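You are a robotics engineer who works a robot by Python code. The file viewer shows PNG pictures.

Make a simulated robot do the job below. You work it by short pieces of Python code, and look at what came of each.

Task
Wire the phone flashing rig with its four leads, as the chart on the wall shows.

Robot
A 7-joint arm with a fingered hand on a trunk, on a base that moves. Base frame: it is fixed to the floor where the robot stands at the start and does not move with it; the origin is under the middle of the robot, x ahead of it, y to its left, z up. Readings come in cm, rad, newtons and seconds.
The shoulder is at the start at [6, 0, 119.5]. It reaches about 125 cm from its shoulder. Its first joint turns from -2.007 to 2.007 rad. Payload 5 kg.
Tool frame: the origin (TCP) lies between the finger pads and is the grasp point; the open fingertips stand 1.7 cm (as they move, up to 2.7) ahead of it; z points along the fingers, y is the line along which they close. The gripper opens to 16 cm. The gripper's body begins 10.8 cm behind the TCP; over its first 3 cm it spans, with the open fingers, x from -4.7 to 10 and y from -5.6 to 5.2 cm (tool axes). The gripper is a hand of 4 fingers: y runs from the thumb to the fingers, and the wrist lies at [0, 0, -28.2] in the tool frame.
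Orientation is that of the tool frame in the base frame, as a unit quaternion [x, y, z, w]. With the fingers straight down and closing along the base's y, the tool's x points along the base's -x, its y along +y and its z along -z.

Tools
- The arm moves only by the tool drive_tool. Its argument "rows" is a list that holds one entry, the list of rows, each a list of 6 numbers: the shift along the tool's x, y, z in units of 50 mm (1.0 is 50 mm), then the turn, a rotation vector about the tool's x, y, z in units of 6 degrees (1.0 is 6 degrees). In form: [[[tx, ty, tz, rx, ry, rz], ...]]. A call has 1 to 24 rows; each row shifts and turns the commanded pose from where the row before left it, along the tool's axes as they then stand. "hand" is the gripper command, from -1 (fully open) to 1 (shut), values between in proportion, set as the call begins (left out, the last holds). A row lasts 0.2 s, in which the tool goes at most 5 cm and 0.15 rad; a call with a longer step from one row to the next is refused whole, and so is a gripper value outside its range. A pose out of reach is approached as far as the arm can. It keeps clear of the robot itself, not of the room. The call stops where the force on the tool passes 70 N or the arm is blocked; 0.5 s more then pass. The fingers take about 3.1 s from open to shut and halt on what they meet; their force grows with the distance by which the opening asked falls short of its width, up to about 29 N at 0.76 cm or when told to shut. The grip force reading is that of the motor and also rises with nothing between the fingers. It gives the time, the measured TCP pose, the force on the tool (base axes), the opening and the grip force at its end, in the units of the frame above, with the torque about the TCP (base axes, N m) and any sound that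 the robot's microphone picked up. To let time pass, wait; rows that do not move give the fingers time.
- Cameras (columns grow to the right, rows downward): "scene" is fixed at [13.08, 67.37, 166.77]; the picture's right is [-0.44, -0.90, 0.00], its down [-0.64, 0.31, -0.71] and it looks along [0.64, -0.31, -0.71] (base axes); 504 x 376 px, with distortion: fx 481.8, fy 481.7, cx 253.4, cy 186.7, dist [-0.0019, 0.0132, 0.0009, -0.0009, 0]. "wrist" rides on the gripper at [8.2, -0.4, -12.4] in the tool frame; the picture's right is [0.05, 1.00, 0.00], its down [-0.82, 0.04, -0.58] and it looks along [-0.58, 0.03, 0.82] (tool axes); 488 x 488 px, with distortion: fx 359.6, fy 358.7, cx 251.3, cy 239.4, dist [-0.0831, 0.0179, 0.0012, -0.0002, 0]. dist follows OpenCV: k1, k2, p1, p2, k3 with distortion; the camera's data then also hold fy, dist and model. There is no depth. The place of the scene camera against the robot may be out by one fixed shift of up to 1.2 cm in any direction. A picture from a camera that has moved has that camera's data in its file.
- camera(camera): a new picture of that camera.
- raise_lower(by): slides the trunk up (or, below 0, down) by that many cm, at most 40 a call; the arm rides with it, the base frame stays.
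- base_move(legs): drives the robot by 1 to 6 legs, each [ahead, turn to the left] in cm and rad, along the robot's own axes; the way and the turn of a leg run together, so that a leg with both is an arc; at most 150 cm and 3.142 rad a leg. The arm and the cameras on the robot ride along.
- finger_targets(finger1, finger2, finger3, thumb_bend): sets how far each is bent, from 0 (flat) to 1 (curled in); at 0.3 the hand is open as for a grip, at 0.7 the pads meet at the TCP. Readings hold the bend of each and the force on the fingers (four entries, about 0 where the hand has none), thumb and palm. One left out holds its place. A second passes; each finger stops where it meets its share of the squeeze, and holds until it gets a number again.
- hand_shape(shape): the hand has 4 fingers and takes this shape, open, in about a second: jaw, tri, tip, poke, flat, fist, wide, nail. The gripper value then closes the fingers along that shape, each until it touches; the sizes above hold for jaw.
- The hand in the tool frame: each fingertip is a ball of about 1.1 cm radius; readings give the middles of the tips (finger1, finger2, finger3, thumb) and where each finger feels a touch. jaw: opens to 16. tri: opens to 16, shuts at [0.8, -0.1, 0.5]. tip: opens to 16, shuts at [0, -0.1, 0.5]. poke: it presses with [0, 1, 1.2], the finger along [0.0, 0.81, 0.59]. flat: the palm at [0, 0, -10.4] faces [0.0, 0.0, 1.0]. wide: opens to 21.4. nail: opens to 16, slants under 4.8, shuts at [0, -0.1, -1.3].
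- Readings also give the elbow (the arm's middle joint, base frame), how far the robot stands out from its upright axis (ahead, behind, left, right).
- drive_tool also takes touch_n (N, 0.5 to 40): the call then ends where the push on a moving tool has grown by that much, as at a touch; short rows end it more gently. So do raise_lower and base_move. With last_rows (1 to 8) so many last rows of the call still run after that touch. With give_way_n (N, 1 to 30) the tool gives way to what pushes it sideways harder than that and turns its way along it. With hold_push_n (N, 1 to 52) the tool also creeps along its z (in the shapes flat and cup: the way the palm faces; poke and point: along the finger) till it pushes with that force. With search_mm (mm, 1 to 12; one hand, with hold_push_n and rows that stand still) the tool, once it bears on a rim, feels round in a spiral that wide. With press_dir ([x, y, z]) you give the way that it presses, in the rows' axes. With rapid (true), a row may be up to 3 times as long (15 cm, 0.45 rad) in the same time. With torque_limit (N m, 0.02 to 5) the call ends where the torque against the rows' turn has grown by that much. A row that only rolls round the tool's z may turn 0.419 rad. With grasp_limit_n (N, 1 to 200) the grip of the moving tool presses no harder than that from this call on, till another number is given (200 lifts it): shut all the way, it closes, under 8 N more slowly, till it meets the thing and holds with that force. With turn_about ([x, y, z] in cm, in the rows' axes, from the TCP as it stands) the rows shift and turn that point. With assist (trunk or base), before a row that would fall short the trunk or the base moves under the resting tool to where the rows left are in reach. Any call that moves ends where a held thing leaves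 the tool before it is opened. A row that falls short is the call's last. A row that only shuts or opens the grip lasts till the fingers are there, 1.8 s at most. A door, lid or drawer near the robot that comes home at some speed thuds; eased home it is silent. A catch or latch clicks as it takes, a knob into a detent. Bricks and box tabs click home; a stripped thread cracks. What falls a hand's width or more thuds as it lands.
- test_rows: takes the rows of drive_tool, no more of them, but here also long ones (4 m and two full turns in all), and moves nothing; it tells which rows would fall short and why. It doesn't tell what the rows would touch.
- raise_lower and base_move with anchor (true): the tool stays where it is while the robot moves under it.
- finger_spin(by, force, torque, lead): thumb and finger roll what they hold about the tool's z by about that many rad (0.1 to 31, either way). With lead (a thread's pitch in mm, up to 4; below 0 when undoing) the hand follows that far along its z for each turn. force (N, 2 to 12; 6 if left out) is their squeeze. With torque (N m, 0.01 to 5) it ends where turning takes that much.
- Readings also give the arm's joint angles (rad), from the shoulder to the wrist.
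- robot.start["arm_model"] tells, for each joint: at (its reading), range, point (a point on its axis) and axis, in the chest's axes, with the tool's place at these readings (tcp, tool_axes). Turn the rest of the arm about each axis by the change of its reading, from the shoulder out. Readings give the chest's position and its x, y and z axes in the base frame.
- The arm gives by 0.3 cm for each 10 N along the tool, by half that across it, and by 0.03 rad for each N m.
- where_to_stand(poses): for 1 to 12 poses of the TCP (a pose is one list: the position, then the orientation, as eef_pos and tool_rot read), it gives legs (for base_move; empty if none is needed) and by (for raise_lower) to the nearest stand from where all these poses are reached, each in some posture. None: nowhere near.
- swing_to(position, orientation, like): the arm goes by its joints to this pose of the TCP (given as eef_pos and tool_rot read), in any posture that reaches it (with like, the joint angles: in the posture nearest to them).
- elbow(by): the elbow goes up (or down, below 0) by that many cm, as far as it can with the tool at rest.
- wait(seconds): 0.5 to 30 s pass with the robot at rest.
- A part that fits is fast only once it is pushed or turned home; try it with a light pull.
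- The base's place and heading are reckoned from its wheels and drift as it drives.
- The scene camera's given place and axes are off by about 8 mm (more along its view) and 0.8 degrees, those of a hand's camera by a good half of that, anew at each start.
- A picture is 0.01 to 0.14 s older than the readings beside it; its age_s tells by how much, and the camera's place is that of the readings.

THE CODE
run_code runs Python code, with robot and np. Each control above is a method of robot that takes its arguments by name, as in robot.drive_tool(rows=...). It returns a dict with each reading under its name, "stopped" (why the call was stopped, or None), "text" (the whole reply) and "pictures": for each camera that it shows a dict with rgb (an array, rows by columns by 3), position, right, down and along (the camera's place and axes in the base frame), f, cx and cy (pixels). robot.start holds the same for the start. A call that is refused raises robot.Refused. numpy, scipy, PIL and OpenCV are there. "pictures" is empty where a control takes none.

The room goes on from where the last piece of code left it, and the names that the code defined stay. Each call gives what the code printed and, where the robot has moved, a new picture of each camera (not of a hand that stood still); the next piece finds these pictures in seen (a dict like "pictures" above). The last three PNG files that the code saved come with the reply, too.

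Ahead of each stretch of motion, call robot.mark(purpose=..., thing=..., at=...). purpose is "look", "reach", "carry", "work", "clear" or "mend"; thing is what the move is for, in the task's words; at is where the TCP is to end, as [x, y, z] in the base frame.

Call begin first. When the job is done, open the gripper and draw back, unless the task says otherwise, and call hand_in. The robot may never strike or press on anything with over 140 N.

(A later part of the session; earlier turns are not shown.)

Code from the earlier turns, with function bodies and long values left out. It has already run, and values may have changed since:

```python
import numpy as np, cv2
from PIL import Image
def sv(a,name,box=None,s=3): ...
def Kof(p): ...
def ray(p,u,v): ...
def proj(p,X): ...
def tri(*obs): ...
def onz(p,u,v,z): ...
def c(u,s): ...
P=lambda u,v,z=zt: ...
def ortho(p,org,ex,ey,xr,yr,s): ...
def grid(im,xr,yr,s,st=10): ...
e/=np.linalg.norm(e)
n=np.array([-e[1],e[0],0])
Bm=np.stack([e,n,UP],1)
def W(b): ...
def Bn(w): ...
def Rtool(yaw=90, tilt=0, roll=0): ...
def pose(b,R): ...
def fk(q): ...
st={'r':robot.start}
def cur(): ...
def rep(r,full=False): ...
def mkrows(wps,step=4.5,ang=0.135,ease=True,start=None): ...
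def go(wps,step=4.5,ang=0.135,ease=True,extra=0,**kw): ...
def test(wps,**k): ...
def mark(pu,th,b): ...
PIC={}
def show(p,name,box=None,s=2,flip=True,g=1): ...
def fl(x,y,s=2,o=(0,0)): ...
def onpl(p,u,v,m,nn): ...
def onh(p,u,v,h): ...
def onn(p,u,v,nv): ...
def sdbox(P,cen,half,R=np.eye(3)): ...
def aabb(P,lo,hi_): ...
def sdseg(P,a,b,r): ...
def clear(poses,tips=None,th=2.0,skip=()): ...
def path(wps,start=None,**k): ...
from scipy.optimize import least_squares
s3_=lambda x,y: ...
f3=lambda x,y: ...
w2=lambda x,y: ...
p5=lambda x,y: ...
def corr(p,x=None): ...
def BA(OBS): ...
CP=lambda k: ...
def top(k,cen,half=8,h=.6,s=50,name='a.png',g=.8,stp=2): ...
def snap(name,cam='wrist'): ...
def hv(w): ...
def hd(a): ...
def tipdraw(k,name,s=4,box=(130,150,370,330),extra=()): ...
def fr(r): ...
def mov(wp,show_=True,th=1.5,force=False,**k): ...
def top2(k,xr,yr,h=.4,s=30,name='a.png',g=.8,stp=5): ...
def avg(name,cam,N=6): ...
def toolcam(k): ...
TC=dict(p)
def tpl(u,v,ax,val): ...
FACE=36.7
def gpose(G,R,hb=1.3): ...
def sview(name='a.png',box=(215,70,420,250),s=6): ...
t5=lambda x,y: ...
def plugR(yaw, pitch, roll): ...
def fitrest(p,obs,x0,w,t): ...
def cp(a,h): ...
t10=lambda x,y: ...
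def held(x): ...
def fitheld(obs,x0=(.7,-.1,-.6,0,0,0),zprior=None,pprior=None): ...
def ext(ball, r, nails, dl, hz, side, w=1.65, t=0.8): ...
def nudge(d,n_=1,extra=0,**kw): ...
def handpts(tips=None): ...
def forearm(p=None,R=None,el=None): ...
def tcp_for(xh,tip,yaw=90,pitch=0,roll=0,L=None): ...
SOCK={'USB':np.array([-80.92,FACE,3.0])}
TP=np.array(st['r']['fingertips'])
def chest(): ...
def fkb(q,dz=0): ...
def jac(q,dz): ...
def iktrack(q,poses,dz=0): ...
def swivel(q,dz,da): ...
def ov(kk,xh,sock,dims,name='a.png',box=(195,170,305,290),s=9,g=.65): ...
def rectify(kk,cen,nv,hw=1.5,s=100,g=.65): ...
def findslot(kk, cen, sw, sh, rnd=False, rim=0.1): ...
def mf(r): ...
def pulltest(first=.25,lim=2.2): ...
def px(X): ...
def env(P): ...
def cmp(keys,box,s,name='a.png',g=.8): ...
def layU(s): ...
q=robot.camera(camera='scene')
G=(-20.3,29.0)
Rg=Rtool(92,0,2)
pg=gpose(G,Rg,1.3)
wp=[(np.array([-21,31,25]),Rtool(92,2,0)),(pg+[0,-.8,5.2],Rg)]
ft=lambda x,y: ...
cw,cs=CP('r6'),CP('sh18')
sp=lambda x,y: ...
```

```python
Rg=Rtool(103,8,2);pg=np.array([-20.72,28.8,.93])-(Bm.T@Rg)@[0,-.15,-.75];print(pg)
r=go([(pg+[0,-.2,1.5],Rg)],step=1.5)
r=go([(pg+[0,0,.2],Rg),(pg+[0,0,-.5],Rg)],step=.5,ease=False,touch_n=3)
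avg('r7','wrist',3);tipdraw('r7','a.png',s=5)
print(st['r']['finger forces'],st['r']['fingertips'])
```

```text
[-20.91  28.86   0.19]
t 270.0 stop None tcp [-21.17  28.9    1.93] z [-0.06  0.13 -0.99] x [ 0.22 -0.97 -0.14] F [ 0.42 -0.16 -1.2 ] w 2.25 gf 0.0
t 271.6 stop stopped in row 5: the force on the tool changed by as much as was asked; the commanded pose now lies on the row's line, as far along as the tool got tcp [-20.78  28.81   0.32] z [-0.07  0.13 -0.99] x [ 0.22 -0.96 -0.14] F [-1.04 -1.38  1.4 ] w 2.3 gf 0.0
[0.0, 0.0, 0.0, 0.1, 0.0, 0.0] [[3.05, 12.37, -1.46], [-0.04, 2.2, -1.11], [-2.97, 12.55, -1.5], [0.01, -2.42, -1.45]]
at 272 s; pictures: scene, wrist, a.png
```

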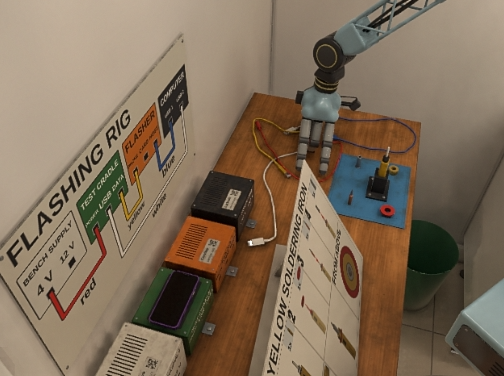

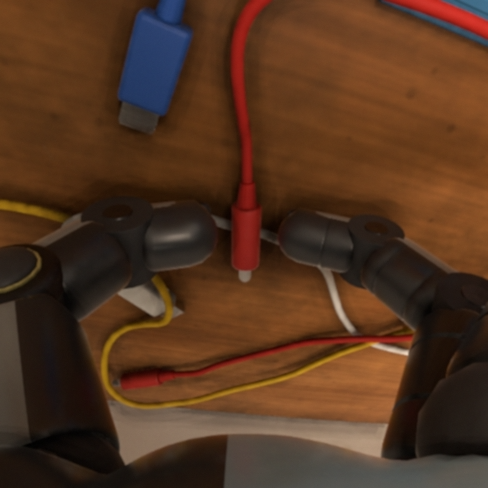

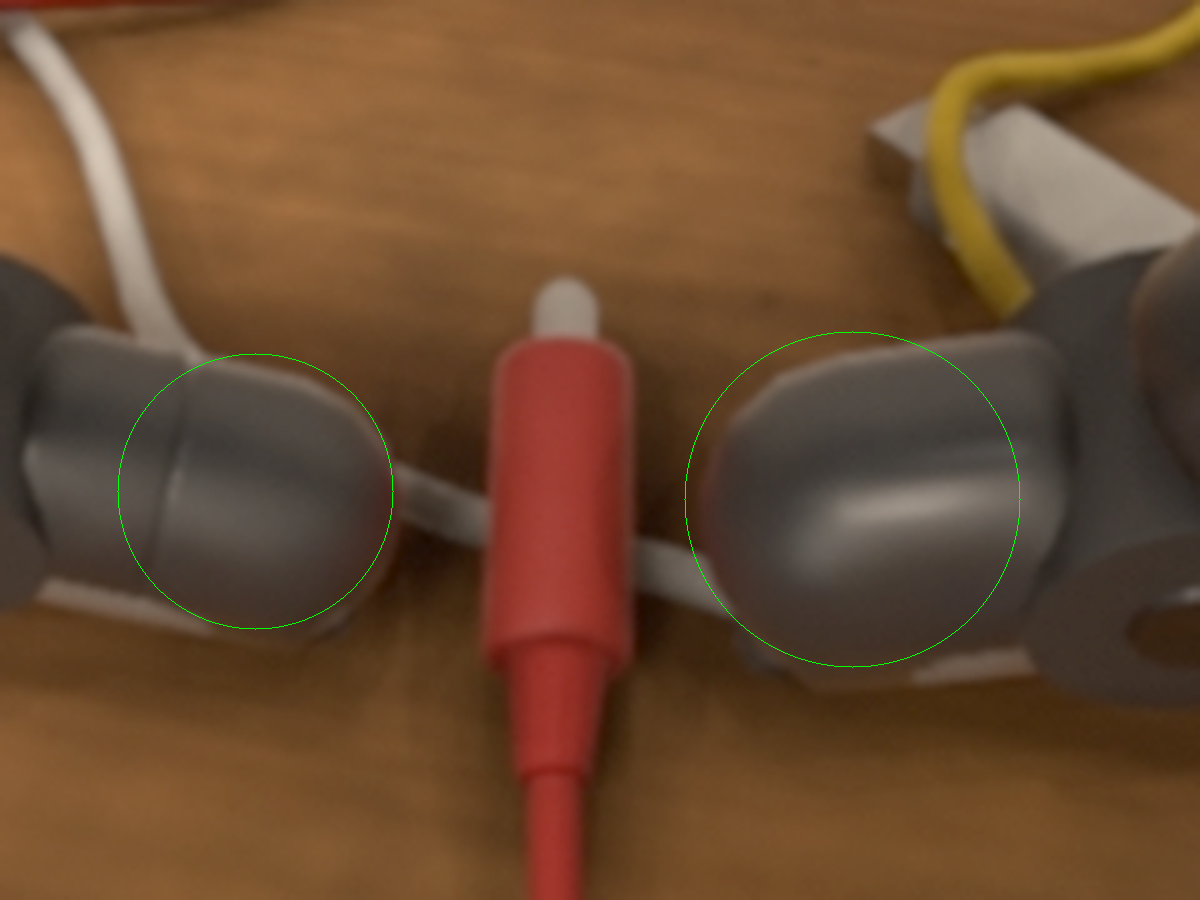

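```python
r=rep(robot.drive_tool(rows=[[[0.]*6]*4],hand=1,grasp_limit_n=12,hold_push_n=3))
print(r['finger forces'],r['fingertips'],r['bend'])
snap('r8','wrist');tipdraw('r8','a.png',s=4)
mark('carry','red lead plug to POWER',(-85.2,33,3.5))
p,R=cur();r=go([(p+[0,-.2,3.0],None)],step=.9,ease=False)
print(r['finger forces'],r['fingertips'],r['bend'])
avg('r9','wrist',3);show(PIC['r9'],'b.png',(195,190,295,310),10,g=.7)
```

```text
t 274.2 stop None tcp [-20.78  28.81   0.32] z [-0.07  0.12 -0.99] x [ 0.23 -0.96 -0.13] F [ 0.97 -0.46  3.8 ] w 0.4 gf 5.1
[1.7, 5.0, 0.0, 0.0, 4.8, 0.1] [[3.07, 11.47, -0.59], [0.03, 1.07, -1.23], [-3.0, 10.84, -0.31], [0.05, -1.7, -1.32]] [0.11, 0.74, 0.16, 0.59]
t 275.8 stop None tcp [-20.97  28.52   3.12] z [-0.07  0.12 -0.99] x [ 0.22 -0.96 -0.14] F [-0.41  0.44  0.7 ] w 0.4 gf 5.1
[0.1, 4.1, 0.0, 0.0, 3.9, 0.0] [[2.97, 11.19, -0.47], [-0.02, 1.18, -1.16], [-2.98, 11.06, -0.46], [0.05, -1.7, -1.32]] [0.13, 0.74, 0.13, 0.59]
at 276 s; pictures: scene, wrist, a.png, b.png
```

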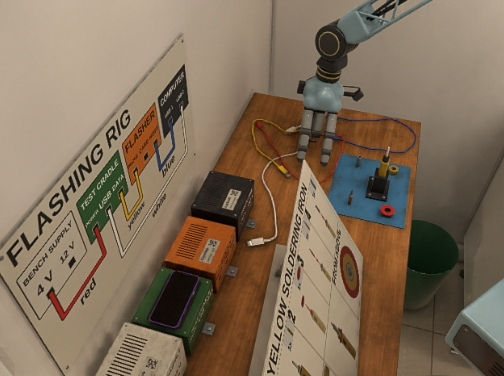

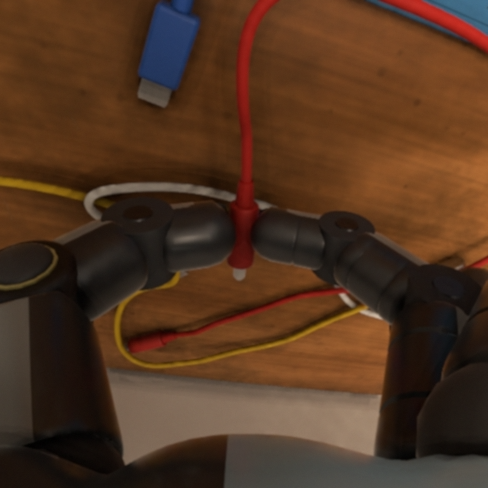

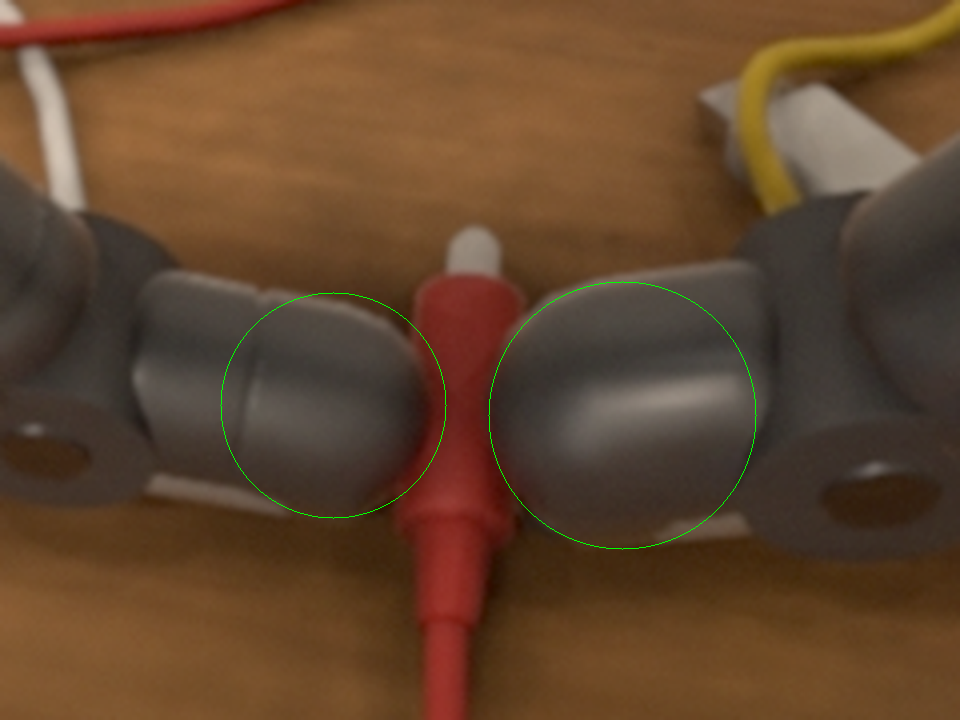

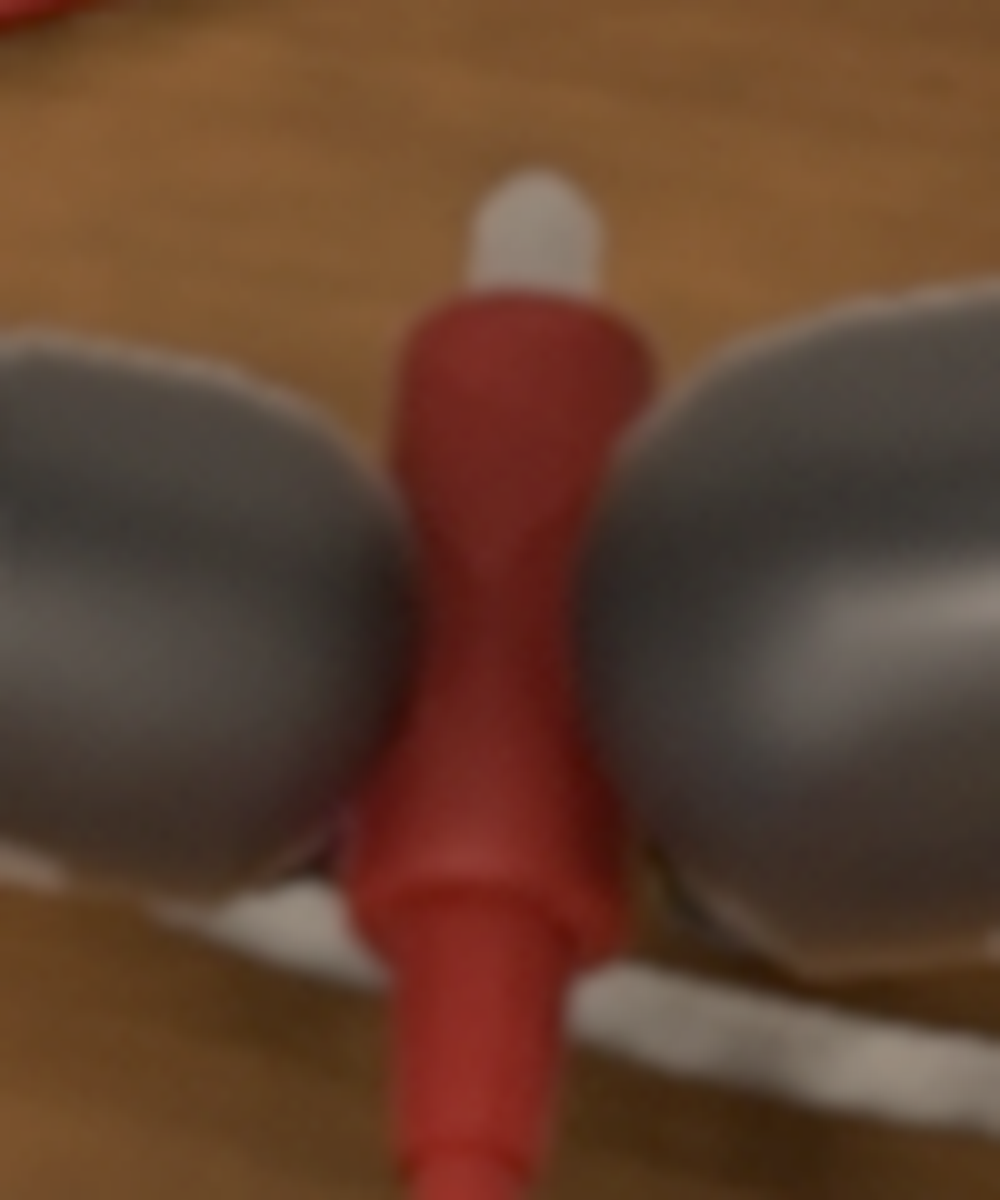

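```python
DB=(1.12,1.12,2.7,.55,.55,.9,.65,.65)
def fitbar(tip,front,rear,zp=(-.35,.08),pp=(0,6)):
    obs=[((3.6-.275,0,0),t10(*tip)),((2.7,0,0),t10(*front)),((0,0,0),t10(*rear))]
    def res(x):
        o,R=held(np.r_[x,0]);r=list(np.ravel([(proj(TC,o+R@np.array(m))[0]-uv) for m,uv in obs]))
        r[3]*=.3;r[5]*=.5
        r.append(((o+R@[o[0],0,0])[2]-zp[0])/zp[1]*.6);r.append((x[4]-pp[0])/pp[1]*.6);return np.array(r)
    s=least_squares(res,(1,-.2,-.4,0,0));sd=.6*np.sqrt(np.diag(np.linalg.inv(s.jac.T@s.jac)));print('held',s.x,'sd',sd,'rms',np.sqrt(np.mean(s.fun**2)));return np.r_[s.x,0]
xh=fitbar((537,235),(526,375),(487,915))
SOCK['POWER']=np.array([-85.15,36.7,3.0])
pi_,Ri=tcp_for(xh,SOCK['POWER']+[0,.9,0],90,0,37.5,L=3.6);print(pi_,(Bm.T@Ri))
print('inserted',clear([(pi_,Ri)],TP,2))
pp_=pi_+[0,-2.2,0]
wp=[(np.array([-23,31.5,11]),Rtool(103,8,2)),(np.array([-36,35.5,19]),Rtool(105,3,2)),(np.array([-56,36.5,18]),Rtool(102,-3,6)),(np.array([-72,35.2,14]),Rtool(96,-4,18)),(np.array([-81,33.3,8.5]),Rtool(92,-3,32)),(pp_+[.6,0,1.2],Ri)]
print(clear(path(wp),None,3),clear(path(wp),TP,3))
print(robot.test_rows(rows=[mkrows(wp,10,.3)])['text'])
print(st['r']['joint angles'],forearm())
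```

```text
held [ 0.86 -0.25 -0.29 -1.23  4.21] sd [0.06 0.02 0.09 0.57 1.59] rms 0.2948656440556501
[-85.58  34.83   2.88] [[ 0.06 -0.79 -0.61]
 [-1.   -0.02 -0.07]
 [ 0.05  0.61 -0.79]]
inserted {'supply': (0.26, 'f3', 0), 'cradle': (-0.76, 'palm', 0), 'flasher': (1.33, 'th', 0), 'table': (1.02, 'th', 0)}
{'table': (2.05, 'th', 57), 'board': (1.49, 'cam', 47), 'cradle': (1.37, 'palm', 57), 'flasher': (1.77, 'th', 53), 'supply': (0.58, 'f3', 57)} {'board': (1.49, 'cam', 47), 'cradle': (1.37, 'palm', 57), 'flasher': (1.77, 'th', 53), 'supply': (1.74, 'f3', 57), 'table': (2.22, 'th', 57)}
every row is in reach
fingertips at the last pose, as now bent (base frame): [[46.5, 57.7, 91.2], [54.7, 54.5, 85.4], [50.3, 62.3, 90.9], [56.5, 52.9, 84.0]]
[0.536, 1.045, 0.607, 1.564, -0.613, 0.691, -2.187] (30.2, array([-18.93,  25.02,  31.03]), array([-30.88,  -7.56,  61.64]))
at 276 s; pictures: scene, wrist
```

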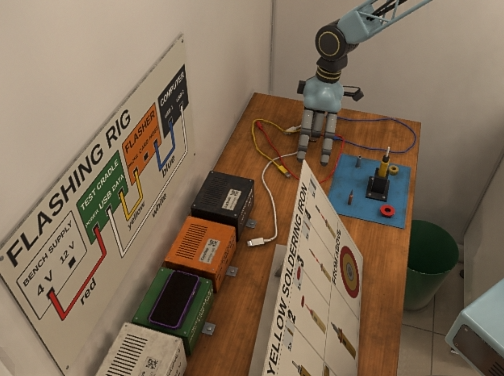

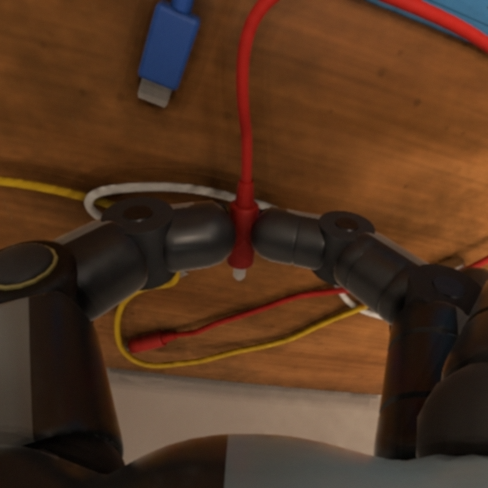

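```python
wp=[(np.array([-23,31.5,11]),Rtool(103,8,2)),(np.array([-36,35.5,19]),Rtool(105,3,2)),(np.array([-56,36.5,17.5]),Rtool(102,-3,4)),(np.array([-74,35.2,13.5]),Rtool(94,-4,12))]
r=mov(wp,step=3.5,ang=.12)
print(r['finger forces'],r['bend'],r['joint angles'],forearm())
avg('r10','wrist',4);show(PIC['r10'],'b.png',(195,190,295,310),10,g=.7)
avg('sh20','scene',3);cmp(['sh20'],(190,85,345,345),4,'a.png')
```

```text
clear {}
t 280.2 stop None tcp [-74.13  35.36  13.11] z [-0.2  -0.08 -0.98] x [ 0.08 -0.99  0.07] F [ 0.4  -0.72  0.5 ] w 0.1 gf 12.5
[0.0, 10.4, 0.0, 0.1, 10.7, 0.0] [0.26, 0.74, 0.26, 0.59] [-0.11, 0.787, 0.677, 1.874, -0.394, 0.74, -1.36] (15.1, array([-68.55,  37.74,  40.65]), array([-54.07,   7.22,  72.6 ]))
at 280 s; pictures: scene, wrist, b.png, a.png
```

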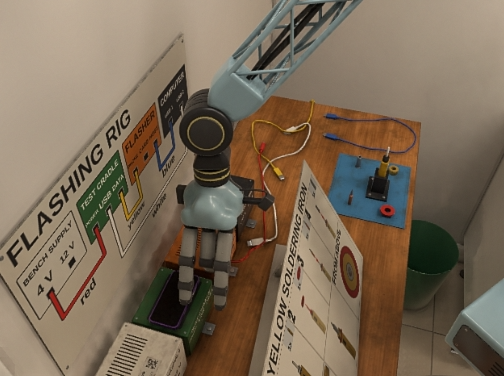

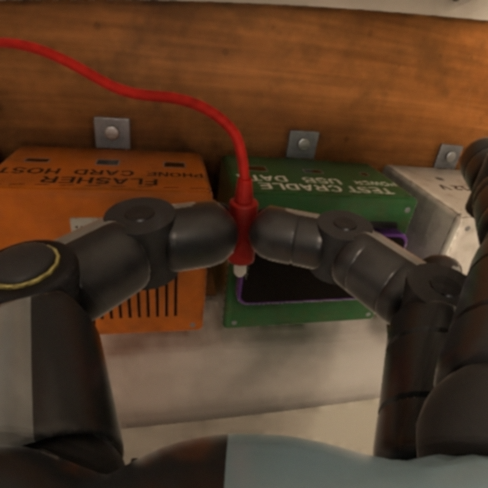

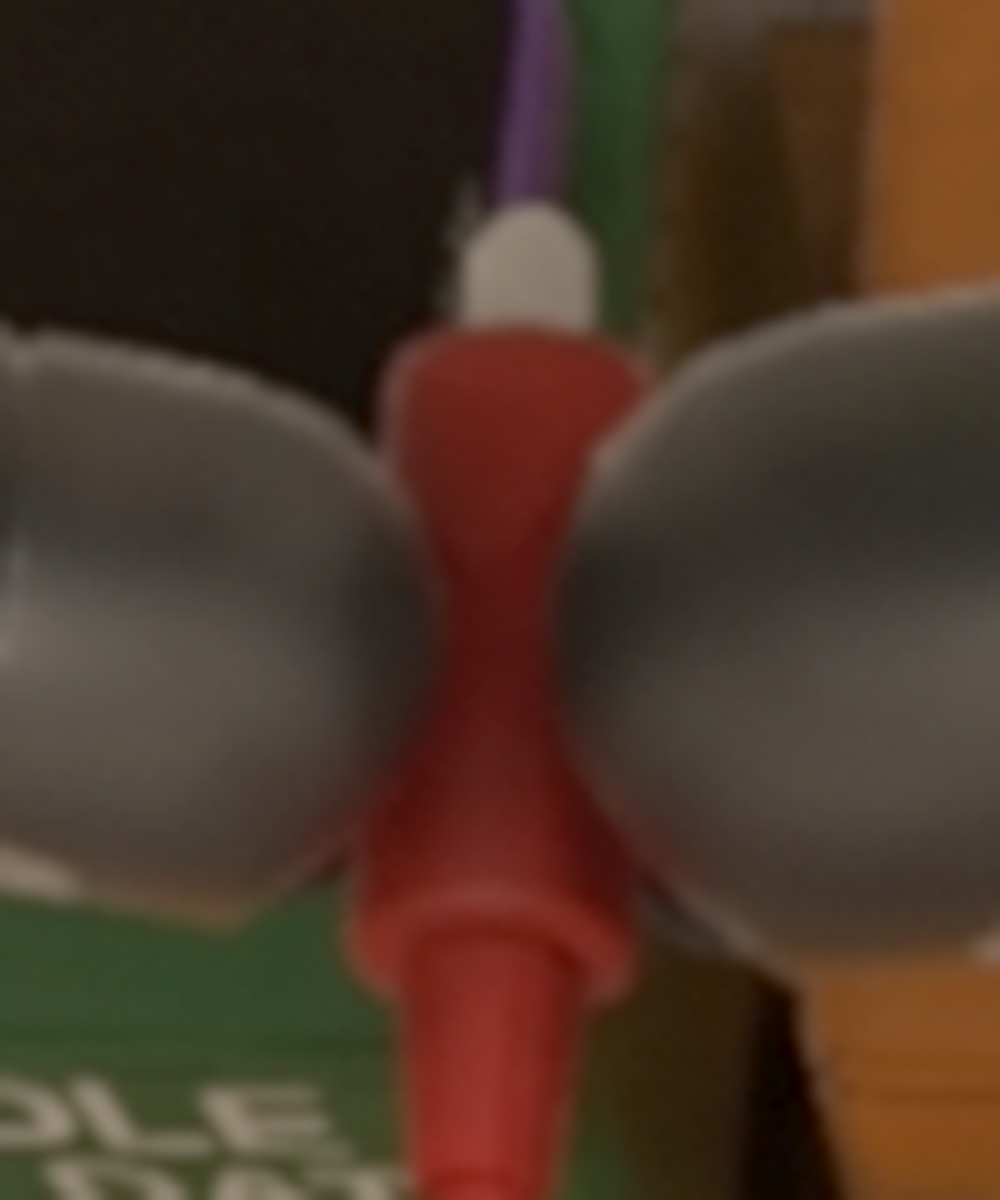

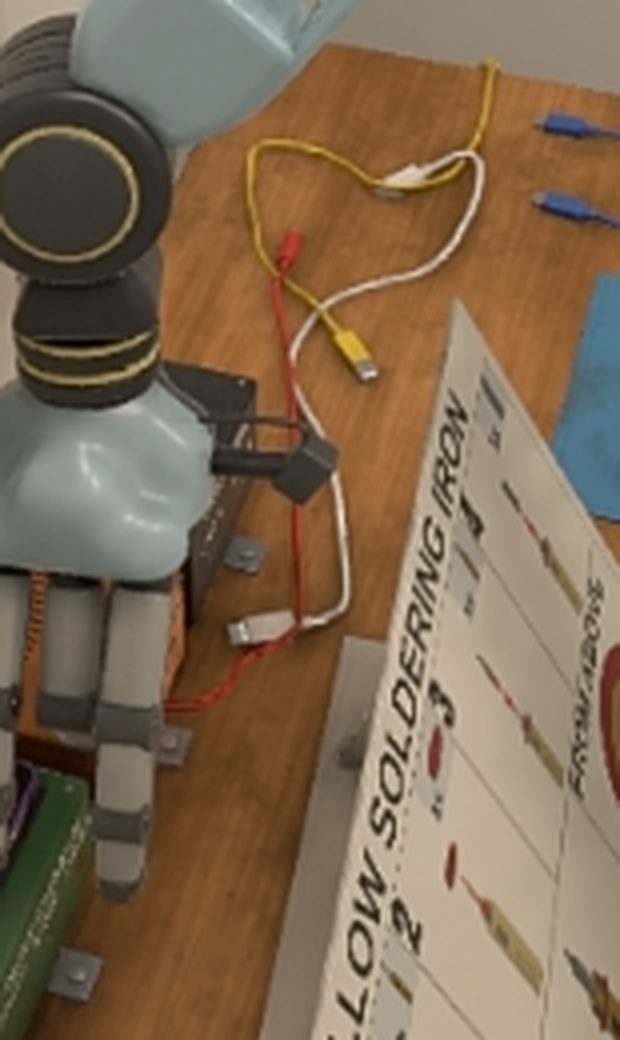

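```python
ims=[]
for h in (8.4,9.2):
    row=[]
    for k in ('r10','sb1'):
        xr,yr=(-92,-71),(34,50);im=ortho(CP(k),W((0,0,h)),e,n,xr,yr,28);im=(255*(im/255.)**.7).astype(np.uint8);row.append(grid(im,xr,yr,28,2))
    ims.append(np.hstack(row))
Image.fromarray(np.vstack(ims)).save('a.png')
xh=fitbar((528,268),(518,405),(492,950),zp=(-.2,.1))
```

```text
held [ 0.93 -0.27 -0.14 -0.17  4.35] sd [0.07 0.02 0.11 0.57 1.68] rms 0.281289637406626
at 280 s; pictures: a.png
```

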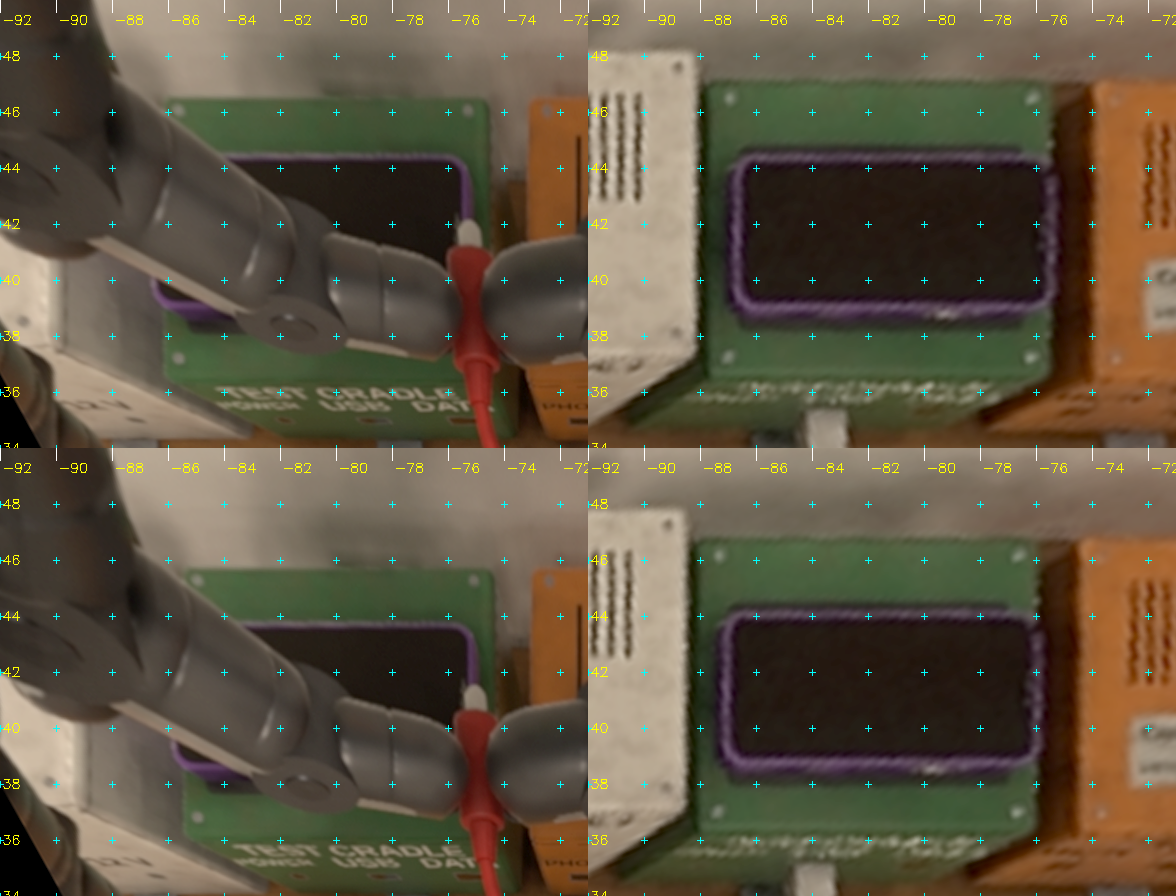

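```python
_env1=env
def env(P):
    d=_env1(P)
    d['cradle']=np.minimum(aabb(P,(-87.5,FACE,0),(-74.5,48,7.45)),aabb(P,(-86.9,38.9,0),(-75.2,44.8,8.45)))
    d['wall']=50.9-P[:,1]
    return d
def tipof(xh,L): o,R=held(xh);return o+R@[L,0,0]
def tcpR(xh,L,target,R): return np.array(target,float)-(Bm.T@R)@tipof(xh,L)
Ri=Rtool(90,-1.5,37)
pi_=tcpR(xh,3.6,SOCK['POWER']+[0,.9,0],Ri);print(pi_,clear([(pi_,Ri)],TP,2))
pp_=pi_+[0,-2.1,0]
wp=[(np.array([-84.8,34.6,12.3]),Rtool(91,-5,20)),(np.array([-85.5,33,7.]),Rtool(90,-4,33)),(pp_+[0,0,.0],Ri)]
print(clear(path(wp),None,3))
q=iktrack(st['r']['joint angles'],path(wp));print(q,fkb(q) if 0 else '')
```

```text
[-85.58  34.93   2.9 ] {'supply': (0.26, 'f3', 0), 'cradle': (0.03, 'th', 0), 'flasher': (1.59, 'th', 0), 'table': (1.08, 'th', 0)}
{'board': (2.1, 'cam', 12), 'supply': (-0.32, 'f3', 21), 'cradle': (1.08, 'palm', 21), 'table': (0.87, 'th', 21), 'flasher': (2.41, 'palm', 21)}
[ 0.04  1.14  0.84  1.94 -0.29  0.44 -1.51] 
at 280 s; pictures: none, as the robot has not moved
```

```python
Ri=Rtool(88.5,-1,37)
pi_=tcpR(xh,3.6,SOCK['POWER']+[0,.9,0],Ri);print(pi_,clear([(pi_,Ri)],TP,2))
pp_=pi_+[0,-2.3,0]
el=fkb(q)[2];print('predicted',forearm(pp_,Ri,el))
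r=mov([(np.array([-84.8,34.4,12.0]),Rtool(91,-5,21)),(np.array([-85.5,32.6,8.]),Rtool(90,-4,31))],step=2.5,ang=.1)
print(r['finger forces'],r['bend'],r['joint angles'],forearm())
q=iktrack(r['joint angles'],path([(pi_,Ri)]));print(forearm(pi_,Ri,fkb(q)[2]),forearm(pp_,Ri,fkb(q)[2]))
avg('r11','wrist',4);show(PIC['r11'],'b.png',(195,190,295,310),10,g=.7)
```

```text
[-85.66  34.94   2.88] {'supply': (0.26, 'f3', 0), 'cradle': (0.23, 'palm', 0), 'flasher': (1.83, 'th', 0), 'table': (1.06, 'th', 0)}
predicted (1.0, array([-68.69,  32.69,  25.4 ]), array([-44.07,  11.26,  57.67]))
clear {}
t 282.9 stop None tcp [-85.26  32.63   8.2 ] z [-0.51 -0.07 -0.86] x [ 0.03 -1.    0.06] F [0.64 0.19 0.1 ] w 0.09 gf 11.9
[0.1, 10.3, 0.1, 0.0, 10.8, 0.0] [0.27, 0.74, 0.27, 0.59] [-0.014, 0.993, 0.833, 1.948, -0.267, 0.538, -1.419] (6.9, array([-70.78,  34.58,  32.32]), array([-47.93,   9.99,  64.53]))
(2.5, array([-68.69,  34.99,  25.4 ]), array([-44.5 ,  11.76,  57.27])) (1.0, array([-68.69,  32.69,  25.4 ]), array([-44.5 ,  11.76,  57.27]))
at 283 s; pictures: scene, wrist, b.png
```

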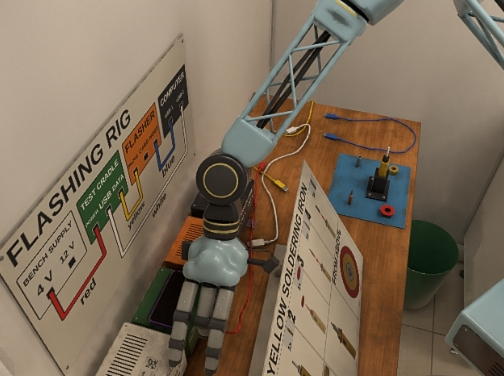

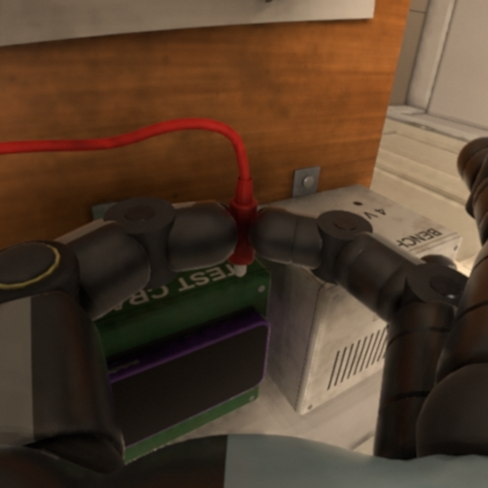

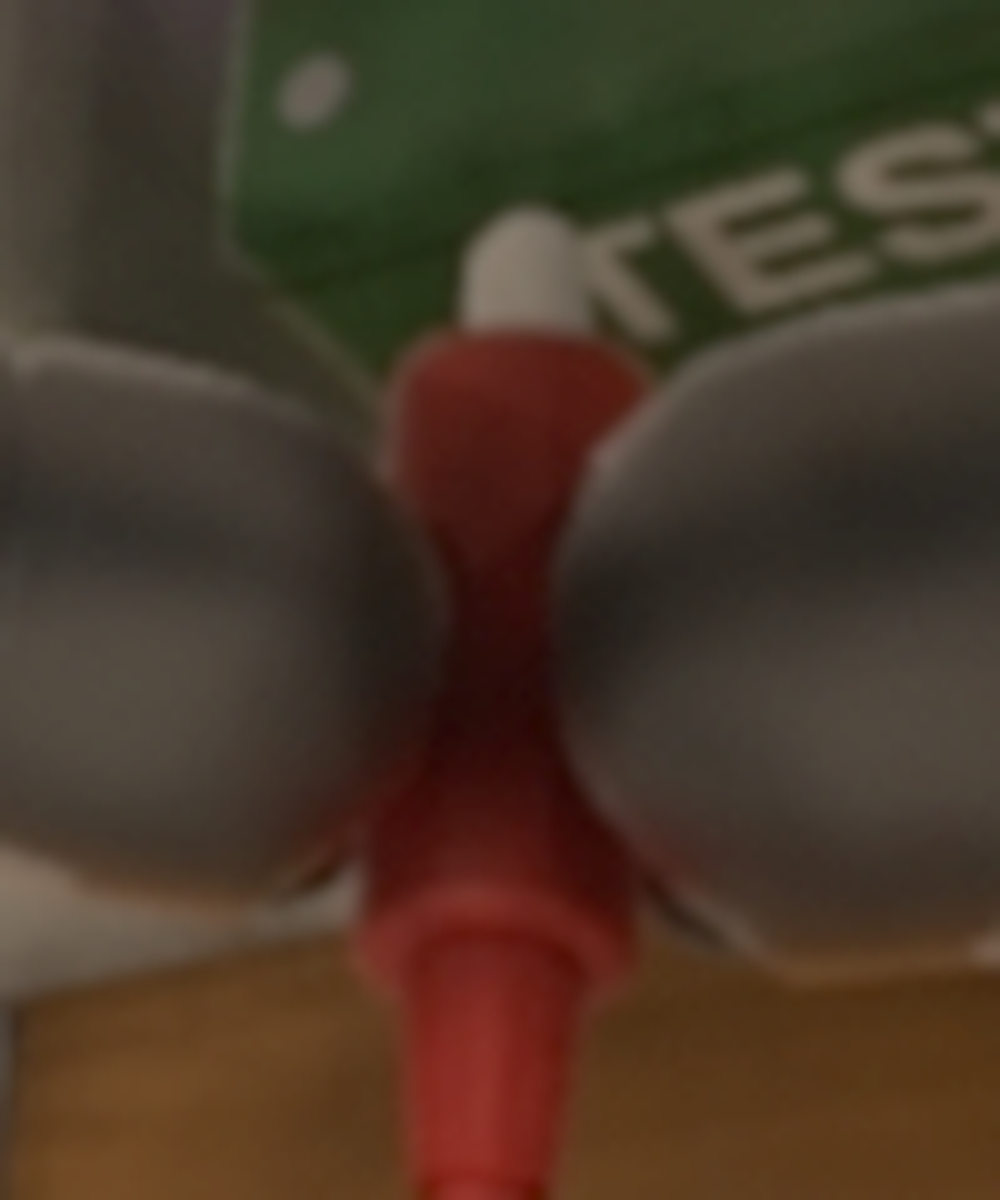

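```python
r=rep(robot.elbow(by=7));print(r['joint angles'],forearm())
pp_=pi_+[0,-2.8,0]
q=iktrack(r['joint angles'],path([(pp_,Ri)]));print(forearm(pp_,Ri,fkb(q)[2]))
r=mov([(pp_+[0,0,2],Rtool(89,-2.5,35.5)),(pp_,Ri)],step=1.5,ang=.06)
if r:
    print(r['joint angles'],forearm())
    r=rep(robot.finger_targets(finger3=0));print(r['finger forces'],r['bend'],r['fingertips'])
    avg('r12','wrist',5);show(PIC['r12'],'b.png',(195,190,295,310),10,g=.6)
```

```text
t 285.1 stop None tcp [-85.23  32.61   8.18] z [-0.52 -0.07 -0.85] x [ 0.03 -1.    0.06] F [ 0.2  -0.22  0.1 ] w 0.09 gf 12.2
[-0.339, 0.815, 0.391, 1.95, 0.485, 0.574, -2.058] (7.6, array([-70.68,  34.6 ,  32.25]), array([-60.54,  11.56,  70.96]))
(1.4, array([-68.69,  32.19,  25.4 ]), array([-54.15,  13.27,  65.03]))
clear {'supply': (0.24, 'f3', 14), 'table': (0.85, 'th', 15), 'cradle': (1.27, 'palm', 15)}
NOT MOVED
at 285 s; pictures: scene, wrist
```

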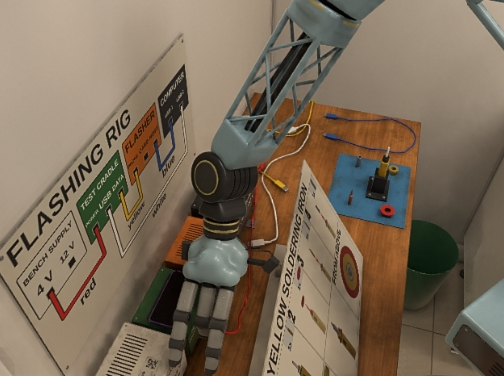

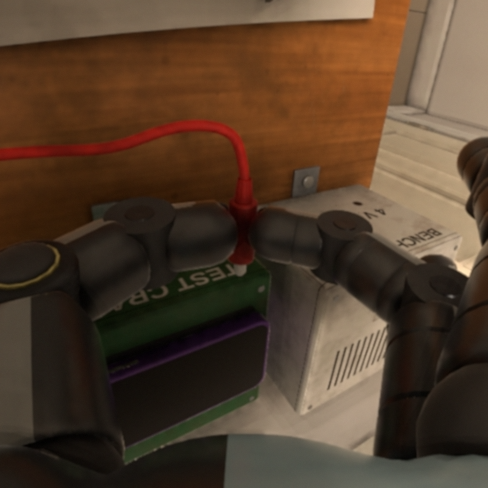

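```python
r=rep(robot.finger_targets(finger3=0));print(r['finger forces'],r['bend'],r['fingertips'])
pp_=pi_+[0,-1.9,0]
wp=[(pp_+[0,-.1,2],Rtool(89,-2.5,35.5)),(pp_,Ri)]
cl=clear(path(wp));print(cl)
if r['finger forces'][1]>2 and min(v[0] for v in cl.values())>.1:
    r=go(wp,step=1.5,ang=.06)
    print(r['joint angles'],forearm(),r['finger forces'])
avg('r12','wrist',5);show(PIC['r12'],'b.png',(195,190,295,310),10,g=.6)
```

```text
t 287.3 stop None tcp [-85.31  32.82   8.31] z [-0.51 -0.07 -0.86] x [ 0.03 -1.    0.06] F [ 0.07 -0.07  1.2 ] w 10.2 gf 11.0
[0.1, 10.6, 0.0, 0.1, 11.3, 0.0] [0.27, 0.74, 0.12, 0.59] [[2.93, 9.55, 0.4], [-0.05, 0.92, -1.11], [-2.95, 11.23, -0.78], [0.01, -1.67, -1.24]]
{'supply': (-0.58, 'f3', 6), 'cradle': (1.2, 'palm', 6), 'table': (0.85, 'th', 6)}
at 287 s; pictures: scene, wrist, b.png
```

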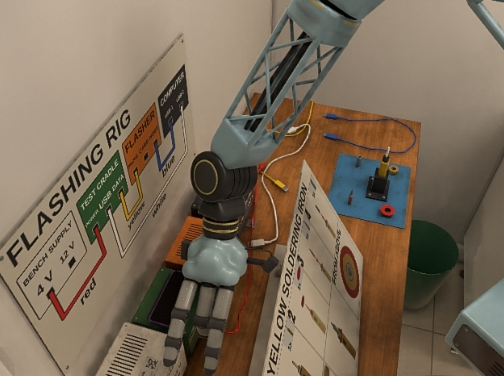

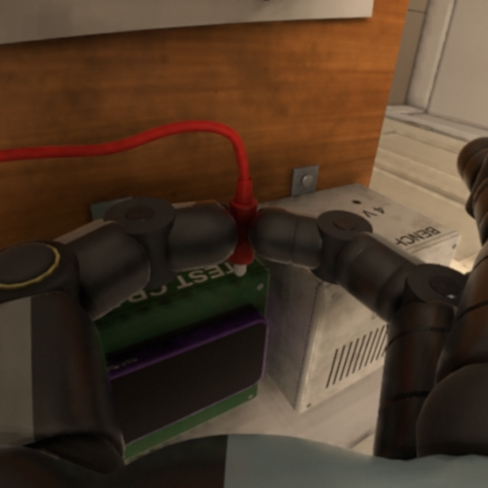

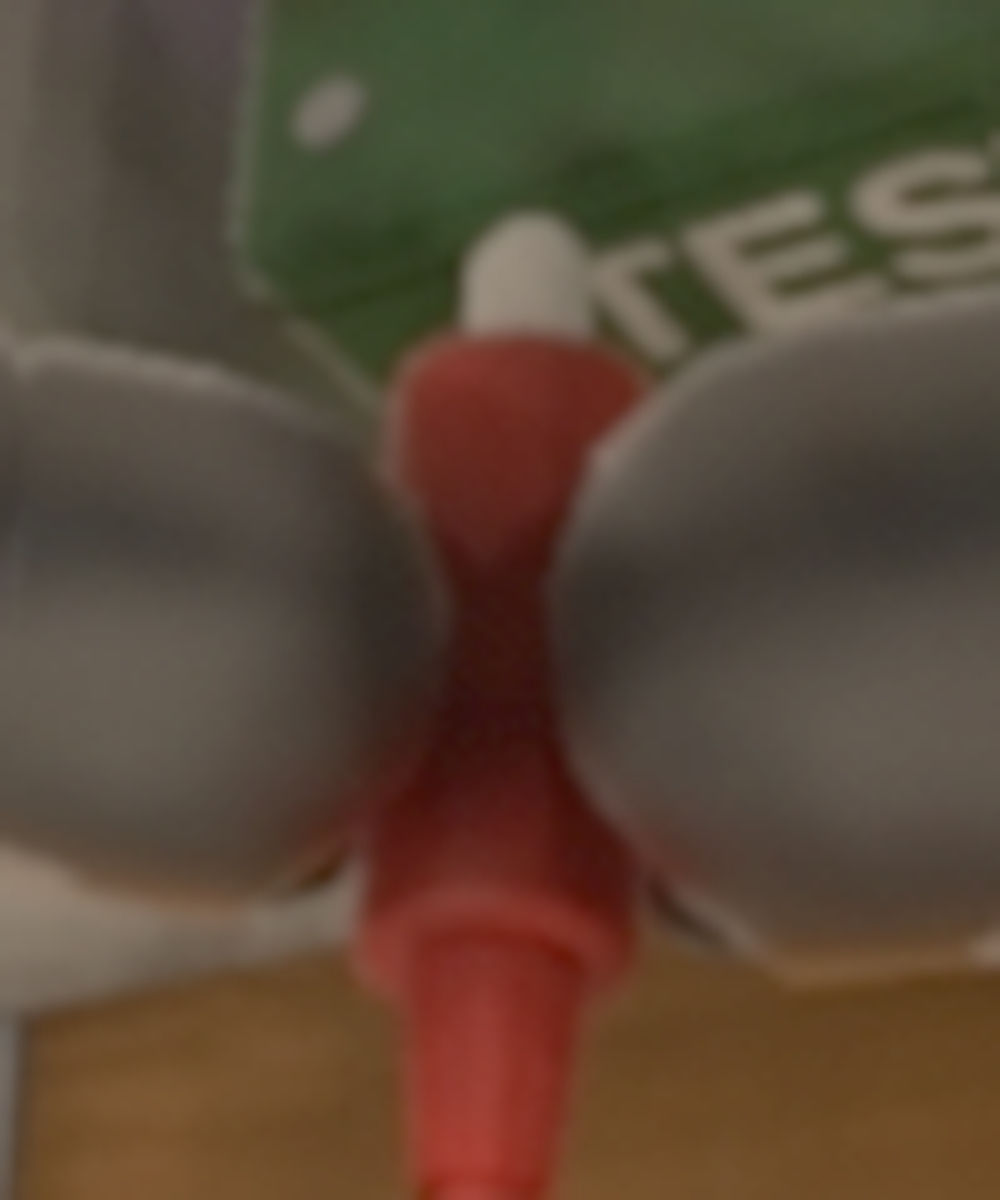

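```python
r=rep(robot.wait(seconds=.5));print(r['finger forces'],r['bend'],r['fingertips'])
print(clear(path(wp)),clear([(pi_,Ri)]))
```

```text
t 287.9 stop None tcp [-85.31  32.82   8.32] z [-0.51 -0.07 -0.86] x [ 0.03 -1.    0.06] F [ 0.2  -0.36 -0.5 ] w 10.2 gf 11.1
[0.0, 10.6, 0.0, 0.1, 11.3, 0.0] [0.27, 0.74, 0.12, 0.59] [[2.93, 9.55, 0.4], [-0.05, 0.92, -1.11], [-2.95, 11.23, -0.78], [0.01, -1.67, -1.24]]
{'supply': (-0.58, 'f3', 6), 'cradle': (1.2, 'palm', 6), 'table': (0.85, 'th', 6)} {'supply': (-0.88, 'f3', 0), 'cradle': (0.23, 'palm', 0), 'flasher': (1.83, 'th', 0), 'table': (0.85, 'th', 0)}
at 288 s; pictures: scene, wrist
```

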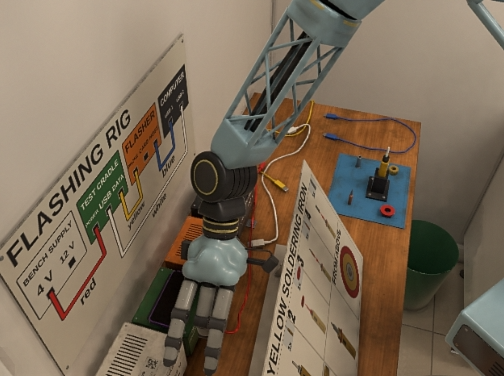

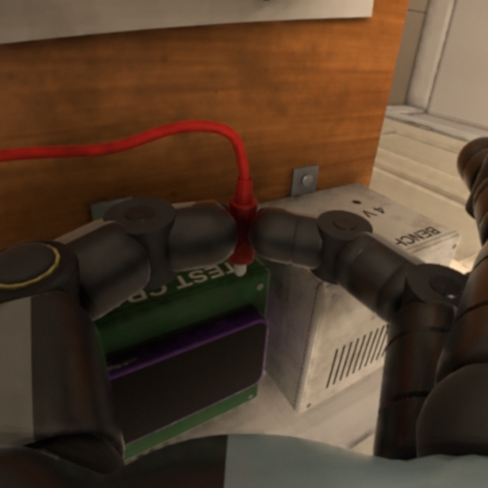

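```python
r=rep(robot.finger_targets(finger1=0,finger3=0));print(r['finger forces'],r['bend'],r['fingertips'])
print(clear(path(wp)),clear([(pi_,Ri)]))
for ro in (37,38,39,40):
    R_=Rtool(88.5,0,ro);print(ro,clear([(tcpR(xh,3.6,SOCK['POWER']+[0,.9,0],R_),R_)]))
snap('r13','wrist');show(PIC['r13'],'b.png',(195,190,295,310),10,g=.6)
```

```text
t 288.8 stop None tcp [-85.31  32.82   8.32] z [-0.51 -0.07 -0.86] x [ 0.03 -1.    0.06] F [0.97 1.31 0.1 ] w 11.71 gf 10.8
[0.0, 10.6, 0.0, 0.1, 11.2, 0.0] [0.13, 0.74, 0.08, 0.59] [[3.0, 11.18, -0.47], [-0.05, 0.92, -1.11], [-3.0, 11.77, -1.12], [0.01, -1.67, -1.24]]
{'supply': (-0.19, 'f3', 6), 'cradle': (1.2, 'palm', 6), 'table': (0.85, 'th', 6)} {'supply': (-0.28, 'f3', 0), 'cradle': (0.23, 'palm', 0), 'flasher': (1.83, 'th', 0), 'table': (0.85, 'th', 0)}
37 {'supply': (-0.28, 'f3', 0), 'cradle': (0.25, 'palm', 0), 'flasher': (1.94, 'th', 0), 'table': (0.81, 'th', 0)}
38 {'supply': (-0.12, 'f3', 0), 'cradle': (0.09, 'palm', 0), 'flasher': (1.82, 'th', 0), 'table': (0.75, 'th', 0)}
39 {'supply': (0.04, 'f3', 0), 'cradle': (-0.08, 'palm', 0), 'flasher': (1.71, 'th', 0), 'table': (0.68, 'th', 0)}
40 {'supply': (0.19, 'f3', 0), 'cradle': (-0.24, 'palm', 0), 'flasher': (1.6, 'th', 0), 'table': (0.62, 'th', 0)}
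at 289 s; pictures: scene, wrist, b.png
```

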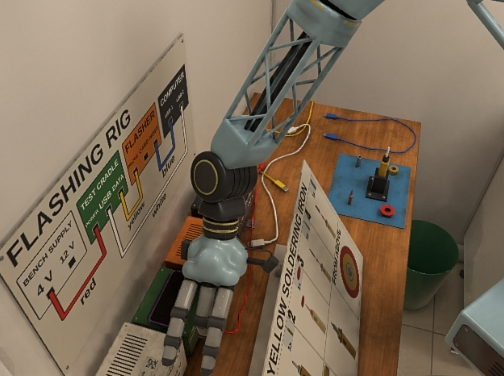

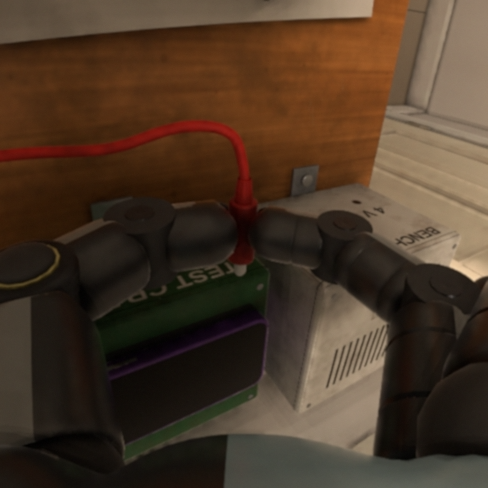

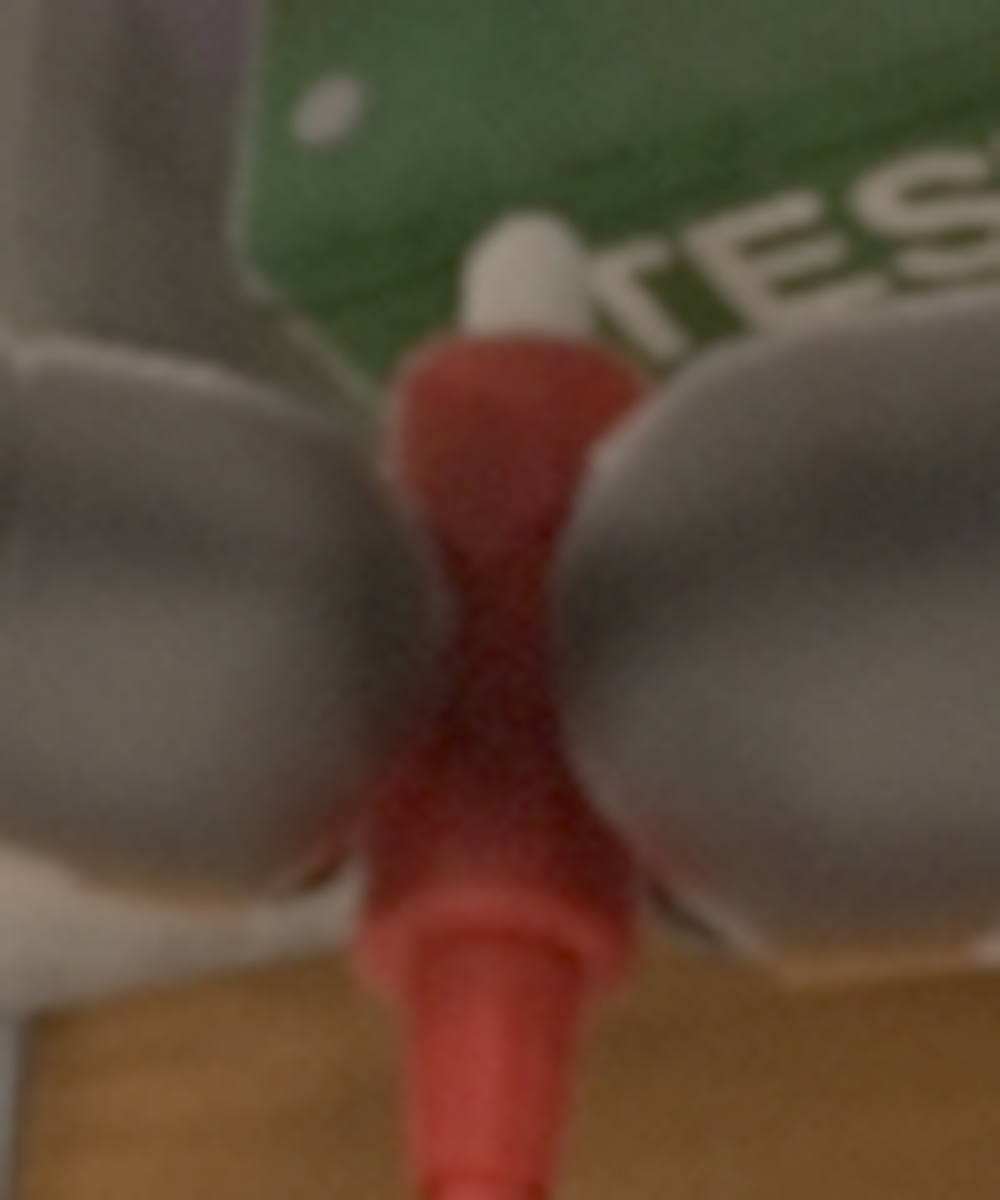

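```python
Ri=Rtool(88.5,0,38.5)
pi_=tcpR(xh,3.6,SOCK['POWER']+[0,.9,0],Ri);pp_=pi_+[0,-1.9,0]
wp=[(pp_+[0,-.1,2],Rtool(89,-2,36.5)),(pp_,Ri)];print(clear(path(wp)))
r=go(wp,step=1.5,ang=.06)
print(r['joint angles'],forearm(),r['finger forces'])
avg('r14','wrist',6)
def ovb(kk,xh,sock,name='a.png',box=(200,175,290,290),s=9,g=.6):
    p=CP(kk);a=(255*(p['rgb']/255.)**g).astype(np.uint8)[::-1,::-1]
    im=np.array(Image.fromarray(np.ascontiguousarray(a)).crop(box).resize(((box[2]-box[0])*s,(box[3]-box[1])*s),Image.LANCZOS));raw=im.copy()
    def px(cam,X): u=487-proj(cam,X);return np.round((u-box[:2]+.5)*s-.5).astype(np.int32)
    o,R=held(xh);A=np.linspace(0,2*np.pi,24)
    for L_,r_ in ((3.325,.275),(2.7,.56),(0,.56)):
        cv2.polylines(im,[px(TC,[o+R@[L_,r_*np.cos(a),r_*np.sin(a)] for a in A])],True,(255,255,0),1)
    cv2.polylines(im,[px(p,[W(sock+[.325*np.cos(a),0,.325*np.sin(a)]) for a in A])],True,(0,255,255),1)
    Image.fromarray(np.hstack([raw,im])).save(name)
ovb('r14',xh,SOCK['POWER'])
p,R=cur();print('tip',p+(Bm.T@R)@tipof(xh,3.6))
```

```text
{'supply': (0.04, 'f3', 6), 'cradle': (1.01, 'palm', 6), 'table': (0.72, 'th', 6)}
t 290.3 stop None tcp [-85.82  33.04   2.83] z [-0.62  0.01 -0.78] x [-0.02 -1.   -0.  ] F [ 0.36  0.06 -0.1 ] w 11.93 gf 11.4
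[-0.171, 0.984, 0.536, 1.965, 0.572, 0.422, -2.251] (1.4, array([-68.3 ,  32.65,  24.92]), array([-53.02,  13.15,  64.15])) [0.0, 10.4, 0.0, 0.0, 11.3, 0.0]
tip [-85.29  35.7    2.98]
at 290 s; pictures: scene, wrist, a.png
```

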